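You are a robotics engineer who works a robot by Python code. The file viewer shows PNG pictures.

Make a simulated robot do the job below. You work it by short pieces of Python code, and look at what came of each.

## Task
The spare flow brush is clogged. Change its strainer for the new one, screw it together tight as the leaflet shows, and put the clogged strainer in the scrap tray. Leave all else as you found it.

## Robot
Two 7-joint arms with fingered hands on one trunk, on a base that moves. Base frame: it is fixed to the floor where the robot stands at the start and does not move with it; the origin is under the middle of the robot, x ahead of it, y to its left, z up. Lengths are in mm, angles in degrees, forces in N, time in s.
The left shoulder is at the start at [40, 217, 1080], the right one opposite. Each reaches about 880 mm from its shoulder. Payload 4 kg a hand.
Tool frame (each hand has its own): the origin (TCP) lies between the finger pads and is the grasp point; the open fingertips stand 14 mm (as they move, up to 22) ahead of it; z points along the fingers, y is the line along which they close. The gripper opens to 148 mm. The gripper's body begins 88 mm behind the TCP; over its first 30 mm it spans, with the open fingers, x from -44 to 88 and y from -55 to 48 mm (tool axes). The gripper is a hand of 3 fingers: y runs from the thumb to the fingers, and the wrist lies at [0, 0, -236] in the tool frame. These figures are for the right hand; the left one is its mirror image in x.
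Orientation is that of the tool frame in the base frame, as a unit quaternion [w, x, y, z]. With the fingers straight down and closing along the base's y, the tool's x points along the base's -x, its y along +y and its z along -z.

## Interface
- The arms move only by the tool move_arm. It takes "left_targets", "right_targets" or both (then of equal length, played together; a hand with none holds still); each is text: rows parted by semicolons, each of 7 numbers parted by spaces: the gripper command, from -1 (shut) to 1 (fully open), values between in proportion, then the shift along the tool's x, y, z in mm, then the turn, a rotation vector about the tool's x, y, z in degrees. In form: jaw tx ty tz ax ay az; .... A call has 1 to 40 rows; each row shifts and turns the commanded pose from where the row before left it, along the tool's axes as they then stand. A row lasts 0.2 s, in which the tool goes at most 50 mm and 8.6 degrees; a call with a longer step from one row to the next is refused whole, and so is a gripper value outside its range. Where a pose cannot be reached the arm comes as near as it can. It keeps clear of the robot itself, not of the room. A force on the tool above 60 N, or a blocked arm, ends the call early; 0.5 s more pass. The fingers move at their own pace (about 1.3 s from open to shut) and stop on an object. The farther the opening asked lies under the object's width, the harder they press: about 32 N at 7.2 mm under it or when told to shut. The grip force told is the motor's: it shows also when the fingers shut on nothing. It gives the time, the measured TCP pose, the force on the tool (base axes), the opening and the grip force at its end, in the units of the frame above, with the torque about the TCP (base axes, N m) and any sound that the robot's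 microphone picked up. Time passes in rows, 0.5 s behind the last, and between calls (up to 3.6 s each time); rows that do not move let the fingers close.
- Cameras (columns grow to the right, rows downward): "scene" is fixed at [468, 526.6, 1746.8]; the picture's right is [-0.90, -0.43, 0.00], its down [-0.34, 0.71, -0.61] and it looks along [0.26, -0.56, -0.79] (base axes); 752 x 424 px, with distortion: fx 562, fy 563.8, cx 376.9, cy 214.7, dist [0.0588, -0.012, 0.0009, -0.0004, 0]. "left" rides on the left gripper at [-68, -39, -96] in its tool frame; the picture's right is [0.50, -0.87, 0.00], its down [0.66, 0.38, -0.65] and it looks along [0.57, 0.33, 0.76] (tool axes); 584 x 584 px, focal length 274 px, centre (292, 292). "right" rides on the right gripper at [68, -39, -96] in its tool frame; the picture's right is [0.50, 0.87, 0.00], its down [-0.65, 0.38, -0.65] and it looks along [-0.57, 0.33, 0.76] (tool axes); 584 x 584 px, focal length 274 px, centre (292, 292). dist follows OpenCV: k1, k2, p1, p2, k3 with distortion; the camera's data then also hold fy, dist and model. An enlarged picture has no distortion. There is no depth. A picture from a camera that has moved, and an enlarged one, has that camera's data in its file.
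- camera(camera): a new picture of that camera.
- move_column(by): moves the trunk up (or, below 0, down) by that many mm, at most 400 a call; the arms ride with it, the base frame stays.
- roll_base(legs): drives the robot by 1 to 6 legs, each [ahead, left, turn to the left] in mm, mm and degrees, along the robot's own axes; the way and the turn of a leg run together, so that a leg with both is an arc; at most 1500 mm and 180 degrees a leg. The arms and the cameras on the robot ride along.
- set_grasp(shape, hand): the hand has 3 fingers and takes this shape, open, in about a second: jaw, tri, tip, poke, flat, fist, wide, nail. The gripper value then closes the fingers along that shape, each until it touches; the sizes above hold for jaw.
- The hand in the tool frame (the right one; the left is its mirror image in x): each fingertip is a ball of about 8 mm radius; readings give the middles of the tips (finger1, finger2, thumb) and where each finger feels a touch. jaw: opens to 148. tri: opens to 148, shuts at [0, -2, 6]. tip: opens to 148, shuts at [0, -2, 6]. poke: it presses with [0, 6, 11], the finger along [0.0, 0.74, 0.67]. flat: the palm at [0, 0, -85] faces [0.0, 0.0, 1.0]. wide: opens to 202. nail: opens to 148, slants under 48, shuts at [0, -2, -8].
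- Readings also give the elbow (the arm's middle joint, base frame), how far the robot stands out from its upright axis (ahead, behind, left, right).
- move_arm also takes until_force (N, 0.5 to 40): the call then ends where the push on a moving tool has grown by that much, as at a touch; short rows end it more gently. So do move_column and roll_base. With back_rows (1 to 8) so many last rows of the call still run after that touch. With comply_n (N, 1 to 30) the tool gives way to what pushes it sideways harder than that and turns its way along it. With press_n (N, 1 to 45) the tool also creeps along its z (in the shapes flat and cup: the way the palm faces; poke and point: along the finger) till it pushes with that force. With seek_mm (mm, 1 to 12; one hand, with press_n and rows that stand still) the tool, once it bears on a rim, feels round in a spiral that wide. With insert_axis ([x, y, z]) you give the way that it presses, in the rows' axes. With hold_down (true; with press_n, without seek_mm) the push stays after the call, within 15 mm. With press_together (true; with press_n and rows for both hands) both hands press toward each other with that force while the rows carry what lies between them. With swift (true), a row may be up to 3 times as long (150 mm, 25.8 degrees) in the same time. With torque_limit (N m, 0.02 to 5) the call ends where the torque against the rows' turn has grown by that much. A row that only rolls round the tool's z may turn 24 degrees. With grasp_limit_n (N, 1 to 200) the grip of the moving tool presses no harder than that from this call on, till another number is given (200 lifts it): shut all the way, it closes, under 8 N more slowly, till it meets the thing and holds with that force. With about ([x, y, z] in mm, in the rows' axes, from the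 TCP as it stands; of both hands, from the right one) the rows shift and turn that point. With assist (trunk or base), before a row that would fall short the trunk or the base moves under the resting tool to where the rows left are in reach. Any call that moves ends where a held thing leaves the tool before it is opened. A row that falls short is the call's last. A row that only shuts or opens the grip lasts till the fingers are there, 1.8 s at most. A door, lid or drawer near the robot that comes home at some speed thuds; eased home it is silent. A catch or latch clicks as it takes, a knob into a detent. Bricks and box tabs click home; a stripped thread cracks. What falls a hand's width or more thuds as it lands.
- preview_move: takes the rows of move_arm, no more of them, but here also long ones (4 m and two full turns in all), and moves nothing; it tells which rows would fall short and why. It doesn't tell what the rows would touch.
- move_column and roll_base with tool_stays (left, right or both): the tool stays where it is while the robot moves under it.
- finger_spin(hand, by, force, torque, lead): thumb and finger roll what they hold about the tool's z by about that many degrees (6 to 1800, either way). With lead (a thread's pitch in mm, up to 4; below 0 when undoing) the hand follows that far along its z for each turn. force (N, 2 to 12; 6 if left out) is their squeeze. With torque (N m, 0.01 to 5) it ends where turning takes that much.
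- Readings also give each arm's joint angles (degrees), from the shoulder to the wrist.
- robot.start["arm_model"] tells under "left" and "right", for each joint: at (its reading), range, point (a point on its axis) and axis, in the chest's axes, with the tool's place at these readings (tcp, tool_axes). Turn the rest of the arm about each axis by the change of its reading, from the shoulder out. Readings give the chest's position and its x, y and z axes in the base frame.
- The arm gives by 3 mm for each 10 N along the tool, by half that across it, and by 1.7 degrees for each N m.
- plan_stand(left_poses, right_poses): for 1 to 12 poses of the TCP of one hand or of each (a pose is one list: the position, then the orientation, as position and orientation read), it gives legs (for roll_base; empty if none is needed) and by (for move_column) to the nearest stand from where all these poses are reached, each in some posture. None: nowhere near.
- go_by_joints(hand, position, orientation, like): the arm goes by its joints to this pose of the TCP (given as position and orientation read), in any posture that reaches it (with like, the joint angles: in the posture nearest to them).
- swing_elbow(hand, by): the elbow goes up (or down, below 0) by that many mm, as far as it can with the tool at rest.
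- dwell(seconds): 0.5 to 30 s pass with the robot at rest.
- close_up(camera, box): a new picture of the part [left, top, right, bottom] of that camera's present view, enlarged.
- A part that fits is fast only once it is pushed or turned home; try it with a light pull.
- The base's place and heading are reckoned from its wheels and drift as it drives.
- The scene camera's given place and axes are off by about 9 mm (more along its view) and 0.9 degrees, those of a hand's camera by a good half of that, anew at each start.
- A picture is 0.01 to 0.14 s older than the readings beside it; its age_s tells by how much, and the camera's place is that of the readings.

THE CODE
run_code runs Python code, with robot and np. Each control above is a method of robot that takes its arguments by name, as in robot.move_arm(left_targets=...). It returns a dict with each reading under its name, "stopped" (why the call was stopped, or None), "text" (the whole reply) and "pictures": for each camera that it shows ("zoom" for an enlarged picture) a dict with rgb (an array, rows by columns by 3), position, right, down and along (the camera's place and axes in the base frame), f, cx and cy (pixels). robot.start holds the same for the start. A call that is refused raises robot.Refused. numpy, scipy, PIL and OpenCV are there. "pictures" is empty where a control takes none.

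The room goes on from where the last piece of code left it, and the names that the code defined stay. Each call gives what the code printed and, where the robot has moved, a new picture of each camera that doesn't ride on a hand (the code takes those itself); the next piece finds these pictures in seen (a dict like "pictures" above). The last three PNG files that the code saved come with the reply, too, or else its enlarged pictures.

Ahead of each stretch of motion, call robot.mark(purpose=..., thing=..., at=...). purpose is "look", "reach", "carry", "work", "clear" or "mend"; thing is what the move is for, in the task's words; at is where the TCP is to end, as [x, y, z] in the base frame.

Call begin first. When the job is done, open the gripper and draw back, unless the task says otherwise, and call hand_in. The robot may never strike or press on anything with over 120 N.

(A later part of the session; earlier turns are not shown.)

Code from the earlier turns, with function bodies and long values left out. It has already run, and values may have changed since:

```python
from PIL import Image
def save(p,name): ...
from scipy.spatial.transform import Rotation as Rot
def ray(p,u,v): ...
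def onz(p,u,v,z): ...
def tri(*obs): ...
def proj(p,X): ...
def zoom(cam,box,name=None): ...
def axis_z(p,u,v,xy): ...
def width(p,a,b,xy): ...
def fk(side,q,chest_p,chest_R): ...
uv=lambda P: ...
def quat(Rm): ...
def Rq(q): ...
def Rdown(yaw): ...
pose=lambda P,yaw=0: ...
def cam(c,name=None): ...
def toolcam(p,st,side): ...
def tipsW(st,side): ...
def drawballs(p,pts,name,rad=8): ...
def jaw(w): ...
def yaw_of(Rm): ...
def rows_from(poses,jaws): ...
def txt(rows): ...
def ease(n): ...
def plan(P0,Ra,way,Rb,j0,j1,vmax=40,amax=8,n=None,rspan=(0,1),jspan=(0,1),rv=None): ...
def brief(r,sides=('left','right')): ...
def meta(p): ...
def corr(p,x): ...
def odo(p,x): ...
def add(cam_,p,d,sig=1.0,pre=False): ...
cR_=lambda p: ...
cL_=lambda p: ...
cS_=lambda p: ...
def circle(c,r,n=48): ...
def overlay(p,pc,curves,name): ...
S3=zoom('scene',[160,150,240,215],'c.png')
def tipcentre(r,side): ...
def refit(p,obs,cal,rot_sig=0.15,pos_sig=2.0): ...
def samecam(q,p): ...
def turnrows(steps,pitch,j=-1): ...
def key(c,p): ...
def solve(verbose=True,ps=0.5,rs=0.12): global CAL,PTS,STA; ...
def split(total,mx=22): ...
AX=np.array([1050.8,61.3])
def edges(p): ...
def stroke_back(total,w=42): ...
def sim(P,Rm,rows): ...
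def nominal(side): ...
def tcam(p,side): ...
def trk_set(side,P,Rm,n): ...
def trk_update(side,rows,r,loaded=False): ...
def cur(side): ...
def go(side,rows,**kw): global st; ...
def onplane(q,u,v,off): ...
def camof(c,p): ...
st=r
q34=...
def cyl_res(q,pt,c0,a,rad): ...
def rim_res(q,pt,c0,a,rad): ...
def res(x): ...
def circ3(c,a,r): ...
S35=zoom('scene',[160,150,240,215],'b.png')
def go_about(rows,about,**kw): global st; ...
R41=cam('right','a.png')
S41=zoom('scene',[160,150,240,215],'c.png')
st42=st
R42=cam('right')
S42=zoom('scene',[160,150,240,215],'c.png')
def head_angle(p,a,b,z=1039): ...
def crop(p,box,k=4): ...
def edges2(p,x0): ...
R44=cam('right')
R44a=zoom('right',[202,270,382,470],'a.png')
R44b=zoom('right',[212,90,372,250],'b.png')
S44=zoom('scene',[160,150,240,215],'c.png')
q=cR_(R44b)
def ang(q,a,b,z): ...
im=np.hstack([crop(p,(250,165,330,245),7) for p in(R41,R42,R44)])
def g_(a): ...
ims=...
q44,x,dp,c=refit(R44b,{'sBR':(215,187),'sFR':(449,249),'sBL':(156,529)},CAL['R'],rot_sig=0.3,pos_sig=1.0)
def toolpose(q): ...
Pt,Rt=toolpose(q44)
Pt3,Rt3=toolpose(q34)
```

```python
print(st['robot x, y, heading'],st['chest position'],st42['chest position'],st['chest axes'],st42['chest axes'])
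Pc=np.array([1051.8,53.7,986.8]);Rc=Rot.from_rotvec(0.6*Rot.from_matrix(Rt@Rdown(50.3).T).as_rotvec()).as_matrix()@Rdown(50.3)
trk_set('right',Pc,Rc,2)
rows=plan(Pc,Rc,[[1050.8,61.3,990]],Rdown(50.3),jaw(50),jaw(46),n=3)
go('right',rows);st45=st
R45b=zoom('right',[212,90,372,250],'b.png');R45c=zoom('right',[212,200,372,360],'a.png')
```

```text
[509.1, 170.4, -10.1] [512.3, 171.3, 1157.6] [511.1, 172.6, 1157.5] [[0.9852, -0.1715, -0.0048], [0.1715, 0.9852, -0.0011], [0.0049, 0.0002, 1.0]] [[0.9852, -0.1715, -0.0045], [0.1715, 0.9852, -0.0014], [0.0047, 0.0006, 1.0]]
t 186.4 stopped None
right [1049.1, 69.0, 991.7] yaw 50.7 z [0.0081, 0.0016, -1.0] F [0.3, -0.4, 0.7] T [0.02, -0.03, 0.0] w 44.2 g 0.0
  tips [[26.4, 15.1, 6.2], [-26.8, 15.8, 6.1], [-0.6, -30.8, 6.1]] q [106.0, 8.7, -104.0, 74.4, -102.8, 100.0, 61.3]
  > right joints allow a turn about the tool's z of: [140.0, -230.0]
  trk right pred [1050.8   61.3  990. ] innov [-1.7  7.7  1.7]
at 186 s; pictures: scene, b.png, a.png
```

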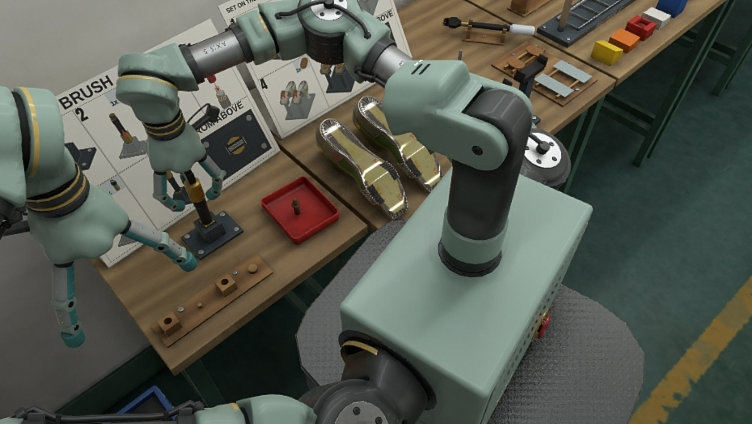

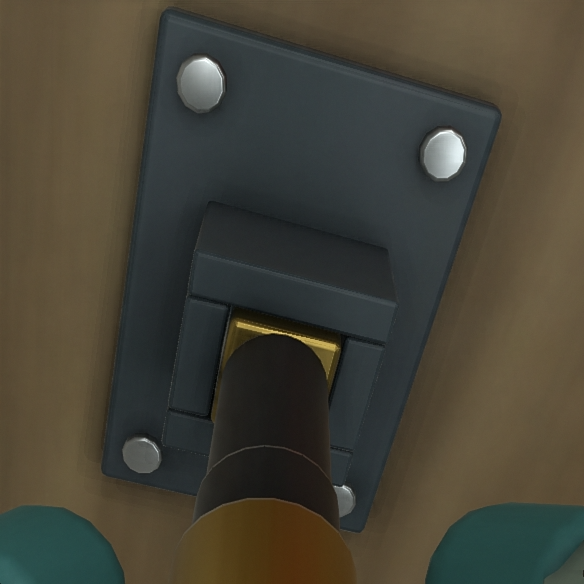

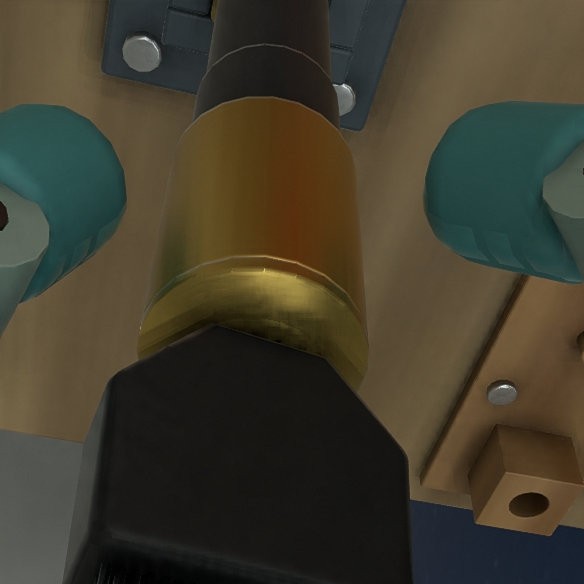

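```python
Pc=np.array([1049.5,69.1,991.2]);Rc=Rot.from_rotvec(np.array([0.005,-0.006,0])).as_matrix()@Rdown(50.6)
print(Rc[:,2].round(4).tolist())
trk_set('right',Pc,Rc,3)
rows=plan(Pc,Rc,[[1050.8,61.4,991]],Rdown(50.6),jaw(44),jaw(40),n=3)
go('right',rows)
P,Ra=cur('right')
if np.linalg.norm(np.array(st['right_position'][:2])-AX)<2.5:
    go('right',[[-1,0,0,0,0,0,0]]*2,grasp_limit_n=12);print(tipcentre(st,'right'))
st46=st
R46c=zoom('right',[212,200,372,360],'a.png');S46=zoom('scene',[160,150,240,215],'c.png')
```

```text
[0.006, 0.005, -1.0]
t 187.5 stopped None
right [1050.7, 62.0, 991.7] yaw 50.7 z [-0.0054, -0.0026, -1.0] F [0.6, -0.1, -0.2] T [0.02, 0.0, -0.01] w 39.0 g 0.1
  tips [[24.1, 13.6, 5.6], [-23.8, 14.2, 5.3], [0.3, -28.9, 6.2]] q [106.1, 9.0, -104.5, 73.5, -102.5, 100.5, 59.8]
  > right joints allow a turn about the tool's z of: [140.0, -230.0]
  trk right pred [1050.8   61.4  991. ] innov [-0.1  0.6  0.7]
t 189.1 stopped None
right [1050.5, 62.0, 991.4] yaw 50.7 z [-0.0046, -0.0044, -1.0] F [-0.5, -0.5, 0.4] T [0.01, 0.02, 0.01] w 23.2 g 8.6
  tips [[15.9, 8.9, 5.3], [-15.7, 9.0, 5.7], [0.4, -19.3, 5.5]] q [106.0, 8.9, -104.5, 73.5, -102.5, 100.5, 59.8]
  > left_mean force: [0.0, 0.0, 0.07]
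  > right_mean force: [-0.1, 0.1, 0.33]
  > right_touch: [[10.2, 7.0, 5.8], [-11.0, 5.6, 5.6], [-0.2, -13.0, 5.0]]
  > right joints allow a turn about the tool's z of: [140.0, -230.0]
  trk right pred [1050.78   61.55  991.17] innov [-0.28  0.45  0.23]
(array([ 0.07, -0.76]), np.float64(18.54448144304922), array([1051.02,   61.44,  985.9 ]))
at 189 s; pictures: scene, a.png, c.png
```

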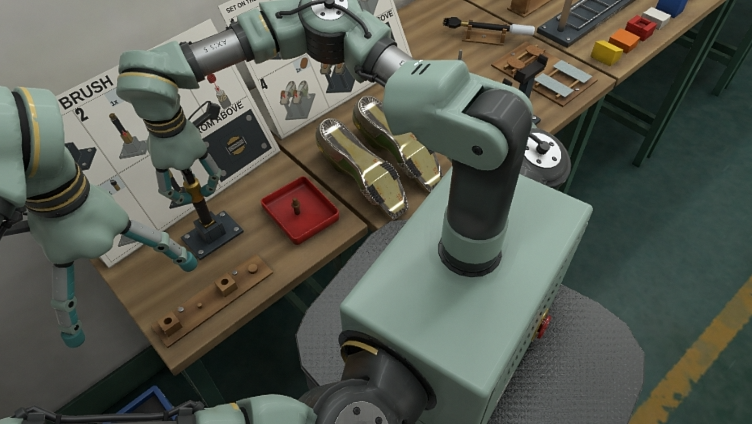

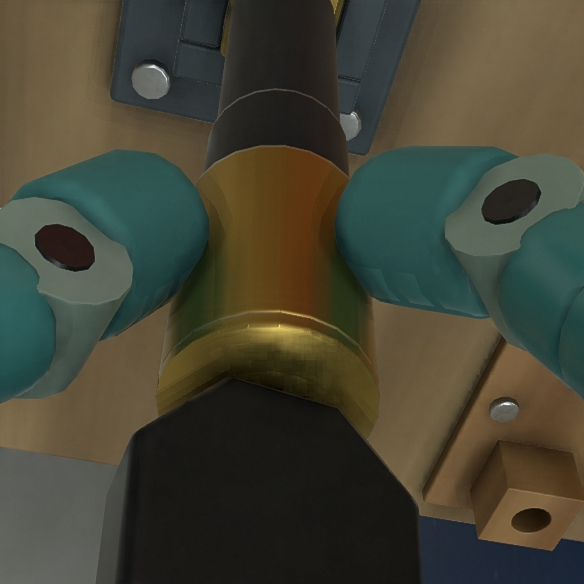

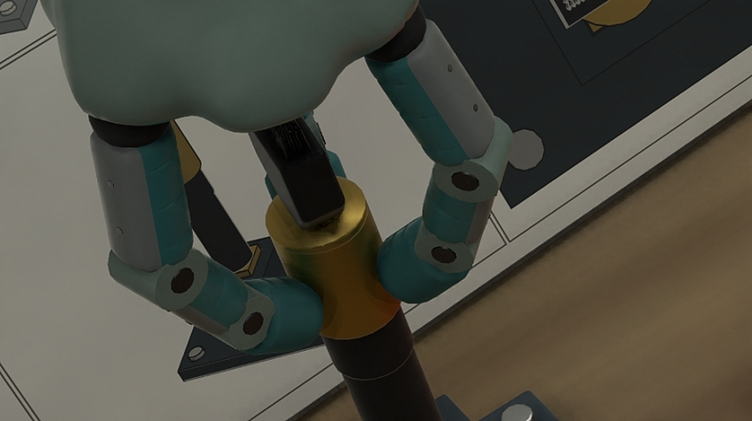

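```python
robot.mark(purpose='work',thing='head of the spare flow brush',at=[1050.8,61.4,991])
r=go('right',[[-1,0,0,0,0,0,0]]+turnrows([2.5]*10,0),torque_limit=0.32,grasp_limit_n=19);st47=st;print(tipcentre(st,'right'))
S47=zoom('scene',[160,150,240,215])
robot.mark(purpose='clear',thing='head of the spare flow brush',at=[1050.8,61.4,991])
go('right',[[jaw(56),0,0,0,0,0,0]]*2);st48=st
S48=zoom('scene',[160,150,240,215],'c.png')
ims=[crop(p,(250,100,380,250),4) for p in(S42,S46,S47,S48)]
Image.fromarray(g_(np.vstack([np.hstack(ims[:2]),np.hstack(ims[2:])]).astype(float))).save('a.png')
print([edges2(S48,x) for x in(354,360,366,372,378)],[edges2(S3,x) for x in(354,360,366,372,378)])
```

```text
t 192.4 stopped stopped in row 11 (right hand): the torque grew by the amount asked; the commanded pose is now the measured one
right [1049.5, 61.5, 990.1] yaw 30.4 z [-0.0009, -0.0044, -1.0] F [1.7, 0.6, 0.1] T [-0.06, 0.01, 0.37] w 22.8 g 18.8
  tips [[13.7, 11.3, 4.7], [-13.3, 11.3, 4.5], [-0.4, -17.7, 4.9]] q [105.5, 9.2, -103.6, 74.0, -103.9, 101.2, 80.5]
  > right_touch: [[9.6, 6.5, 4.8], [-9.5, 6.9, 4.9], [-0.6, -13.6, 4.9]]
  > right joints allow a turn about the tool's z of: [120.0, -250.0]
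  > stopped in row 11 (right hand): the torque grew by the amount asked; the commanded pose is now the measured one
  trk right pred [1050.72   61.64  991.22] innov [-1.22 -0.14 -1.12]
(array([ 0.2 , -0.06]), np.float64(17.646237907187217), array([1049.36,   61.32,  985.4 ]))
t 194.1 stopped None
right [1049.4, 61.2, 990.0] yaw 30.0 z [-0.0014, -0.0024, -1.0] F [-0.3, 0.1, 0.1] T [0.02, 0.01, 0.02] w 57.0 g 0.1
  tips [[31.0, 18.7, 5.6], [-30.0, 18.0, 5.1], [1.5, -36.2, 6.2]] q [105.5, 9.2, -103.5, 73.9, -103.8, 101.3, 80.9]
  > left_mean force: [0.13, -0.05, -0.06]
  > right_mean force: [0.16, 0.33, 0.09]
  > right joints allow a turn about the tool's z of: [120.0, -250.0]
  trk right pred [1049.5   61.5  990.1] innov [-0.1 -0.3 -0.1]
[40.97, 41.34, 41.36, 41.67, 41.49] [40.98, 41.36, 41.4, 41.63, 41.6]
at 194 s; pictures: scene, c.png, a.png
```

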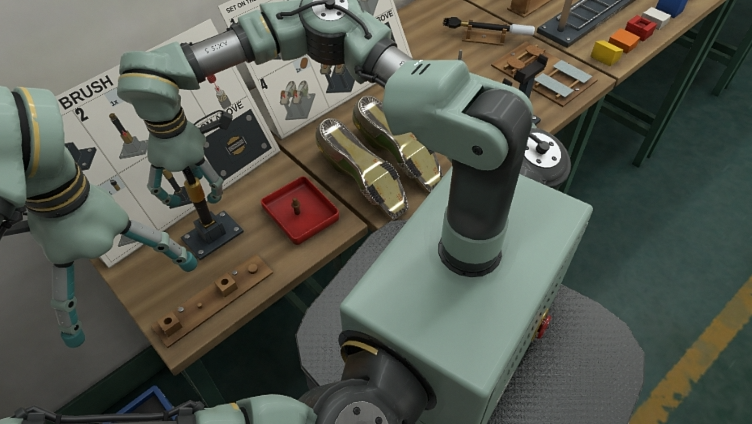

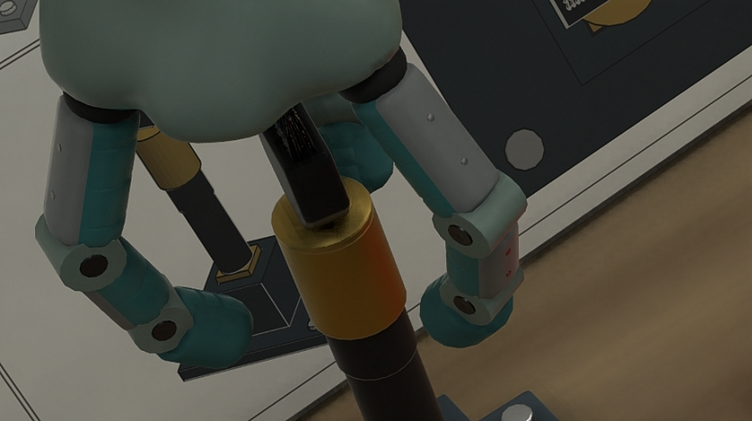

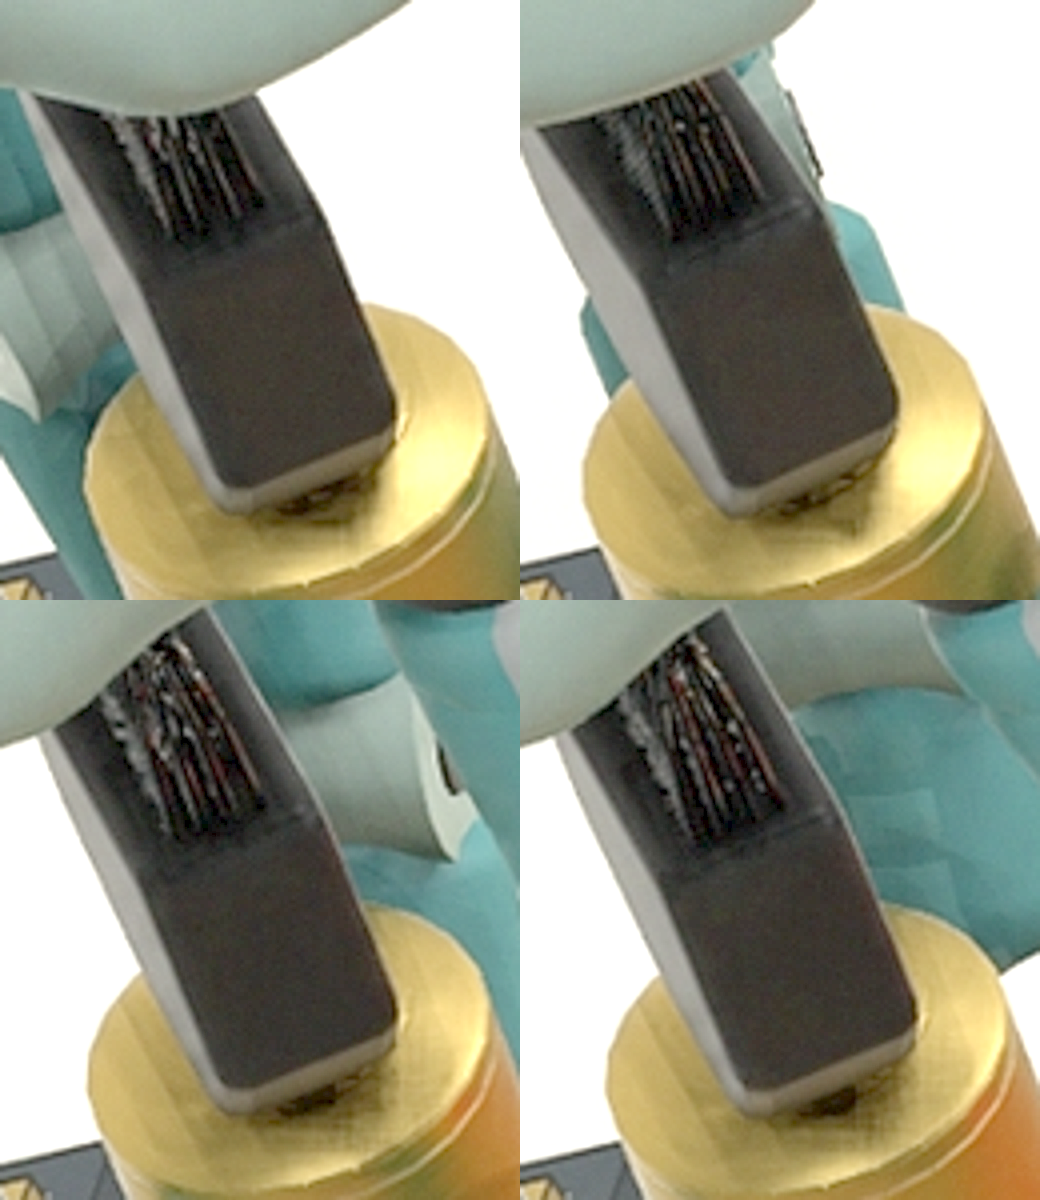

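```python
trk_set('right',[1049.9,61.4,990.2],Rdown(30.2),3)
P,Ra=cur('right')
robot.mark(purpose='clear',thing='spare flow brush',at=[900,-130,1170])
rows=plan(P,Ra,[P+np.array([0.8,0,90]),P+np.array([0.8,0,170]),[1020,25,1175],[900,-130,1170]],Rdown(20),jaw(57),1,vmax=36,jspan=(0.1,0.8),rspan=(0.3,1))
print(np.c_[sim(P,Ra,rows),(np.array(rows)[:,0]+1)*74])
go('right',rows);st49=st
F1=zoom('scene',[140,150,350,350],'a.png');F2=zoom('scene',[150,150,250,260],'b.png');F3=cam('right','c.png')
```

```text
[[1049.98   61.4  1000.45   57.  ]
 [1050.06   61.3  1020.96   57.  ]
 [1049.6    60.51 1051.7    65.37]
 [1047.01   57.15 1087.3    77.84]
 [1039.49   47.75 1120.93   90.3 ]
 [1024.11   28.51 1146.55  102.77]
 [1003.65    2.71 1160.47  115.23]
 [ 981.84  -24.98 1167.    127.7 ]
 [ 959.78  -53.13 1169.84  140.16]
 [ 937.72  -81.41 1170.73  148.  ]
 [ 918.84 -105.7  1170.61  148.  ]
 [ 906.28 -121.9  1170.24  148.  ]
 [ 900.   -130.   1170.    148.  ]]
t 197.9 stopped None
right [899.1, -128.1, 1171.2] yaw 19.5 z [-0.0036, -0.0026, -1.0] F [-0.7, 0.2, -0.2] T [0.02, -0.02, -0.03] w 147.9 g 0.1
  tips [[70.6, 41.6, 5.6], [-70.5, 40.5, 6.1], [0.0, -82.4, 6.5]] q [133.2, 41.7, -106.2, 99.4, -99.0, 122.0, 74.0]
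  > right joints allow a turn about the tool's z of: [100.0, -240.0]
  trk right pred [ 900. -130. 1170.] innov [-0.9  1.9  1.2]
at 198 s; pictures: scene, a.png, b.png, c.png
```

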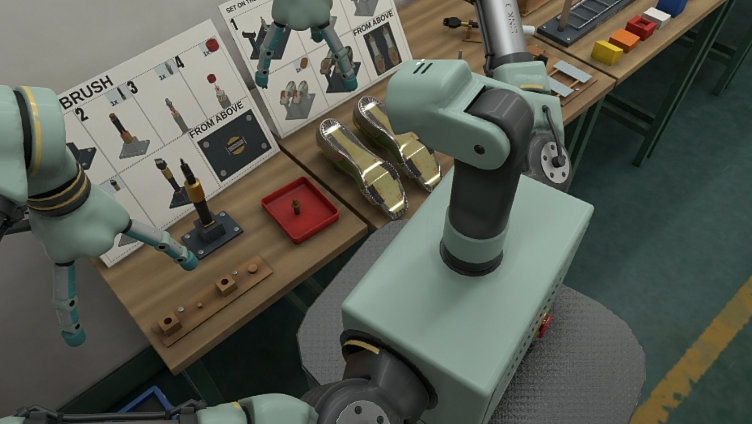

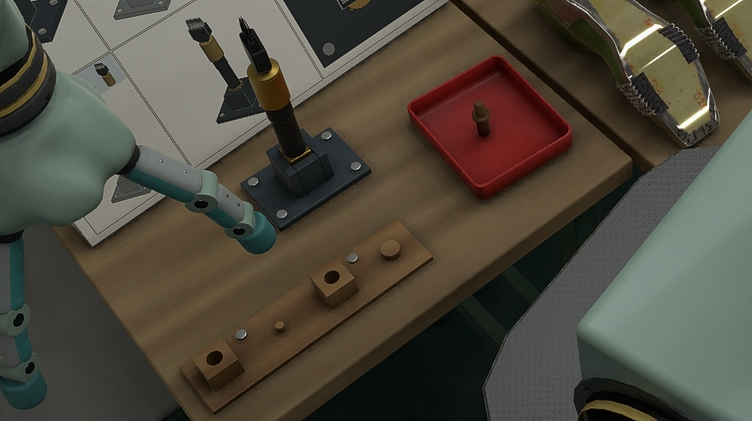

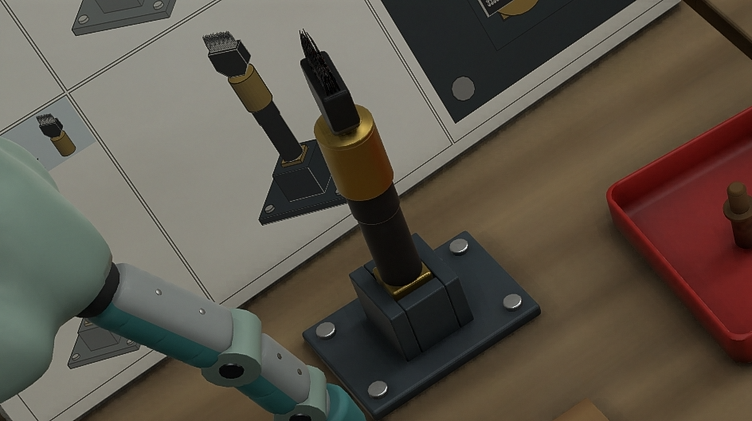

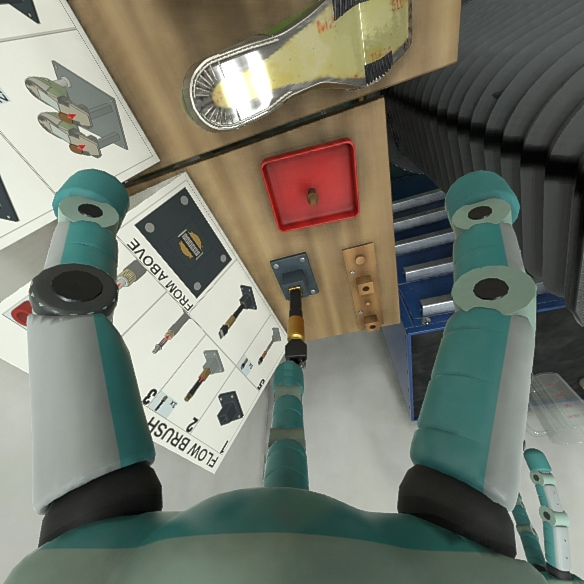

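Request:
hand_in()

```text
Handed in.
```

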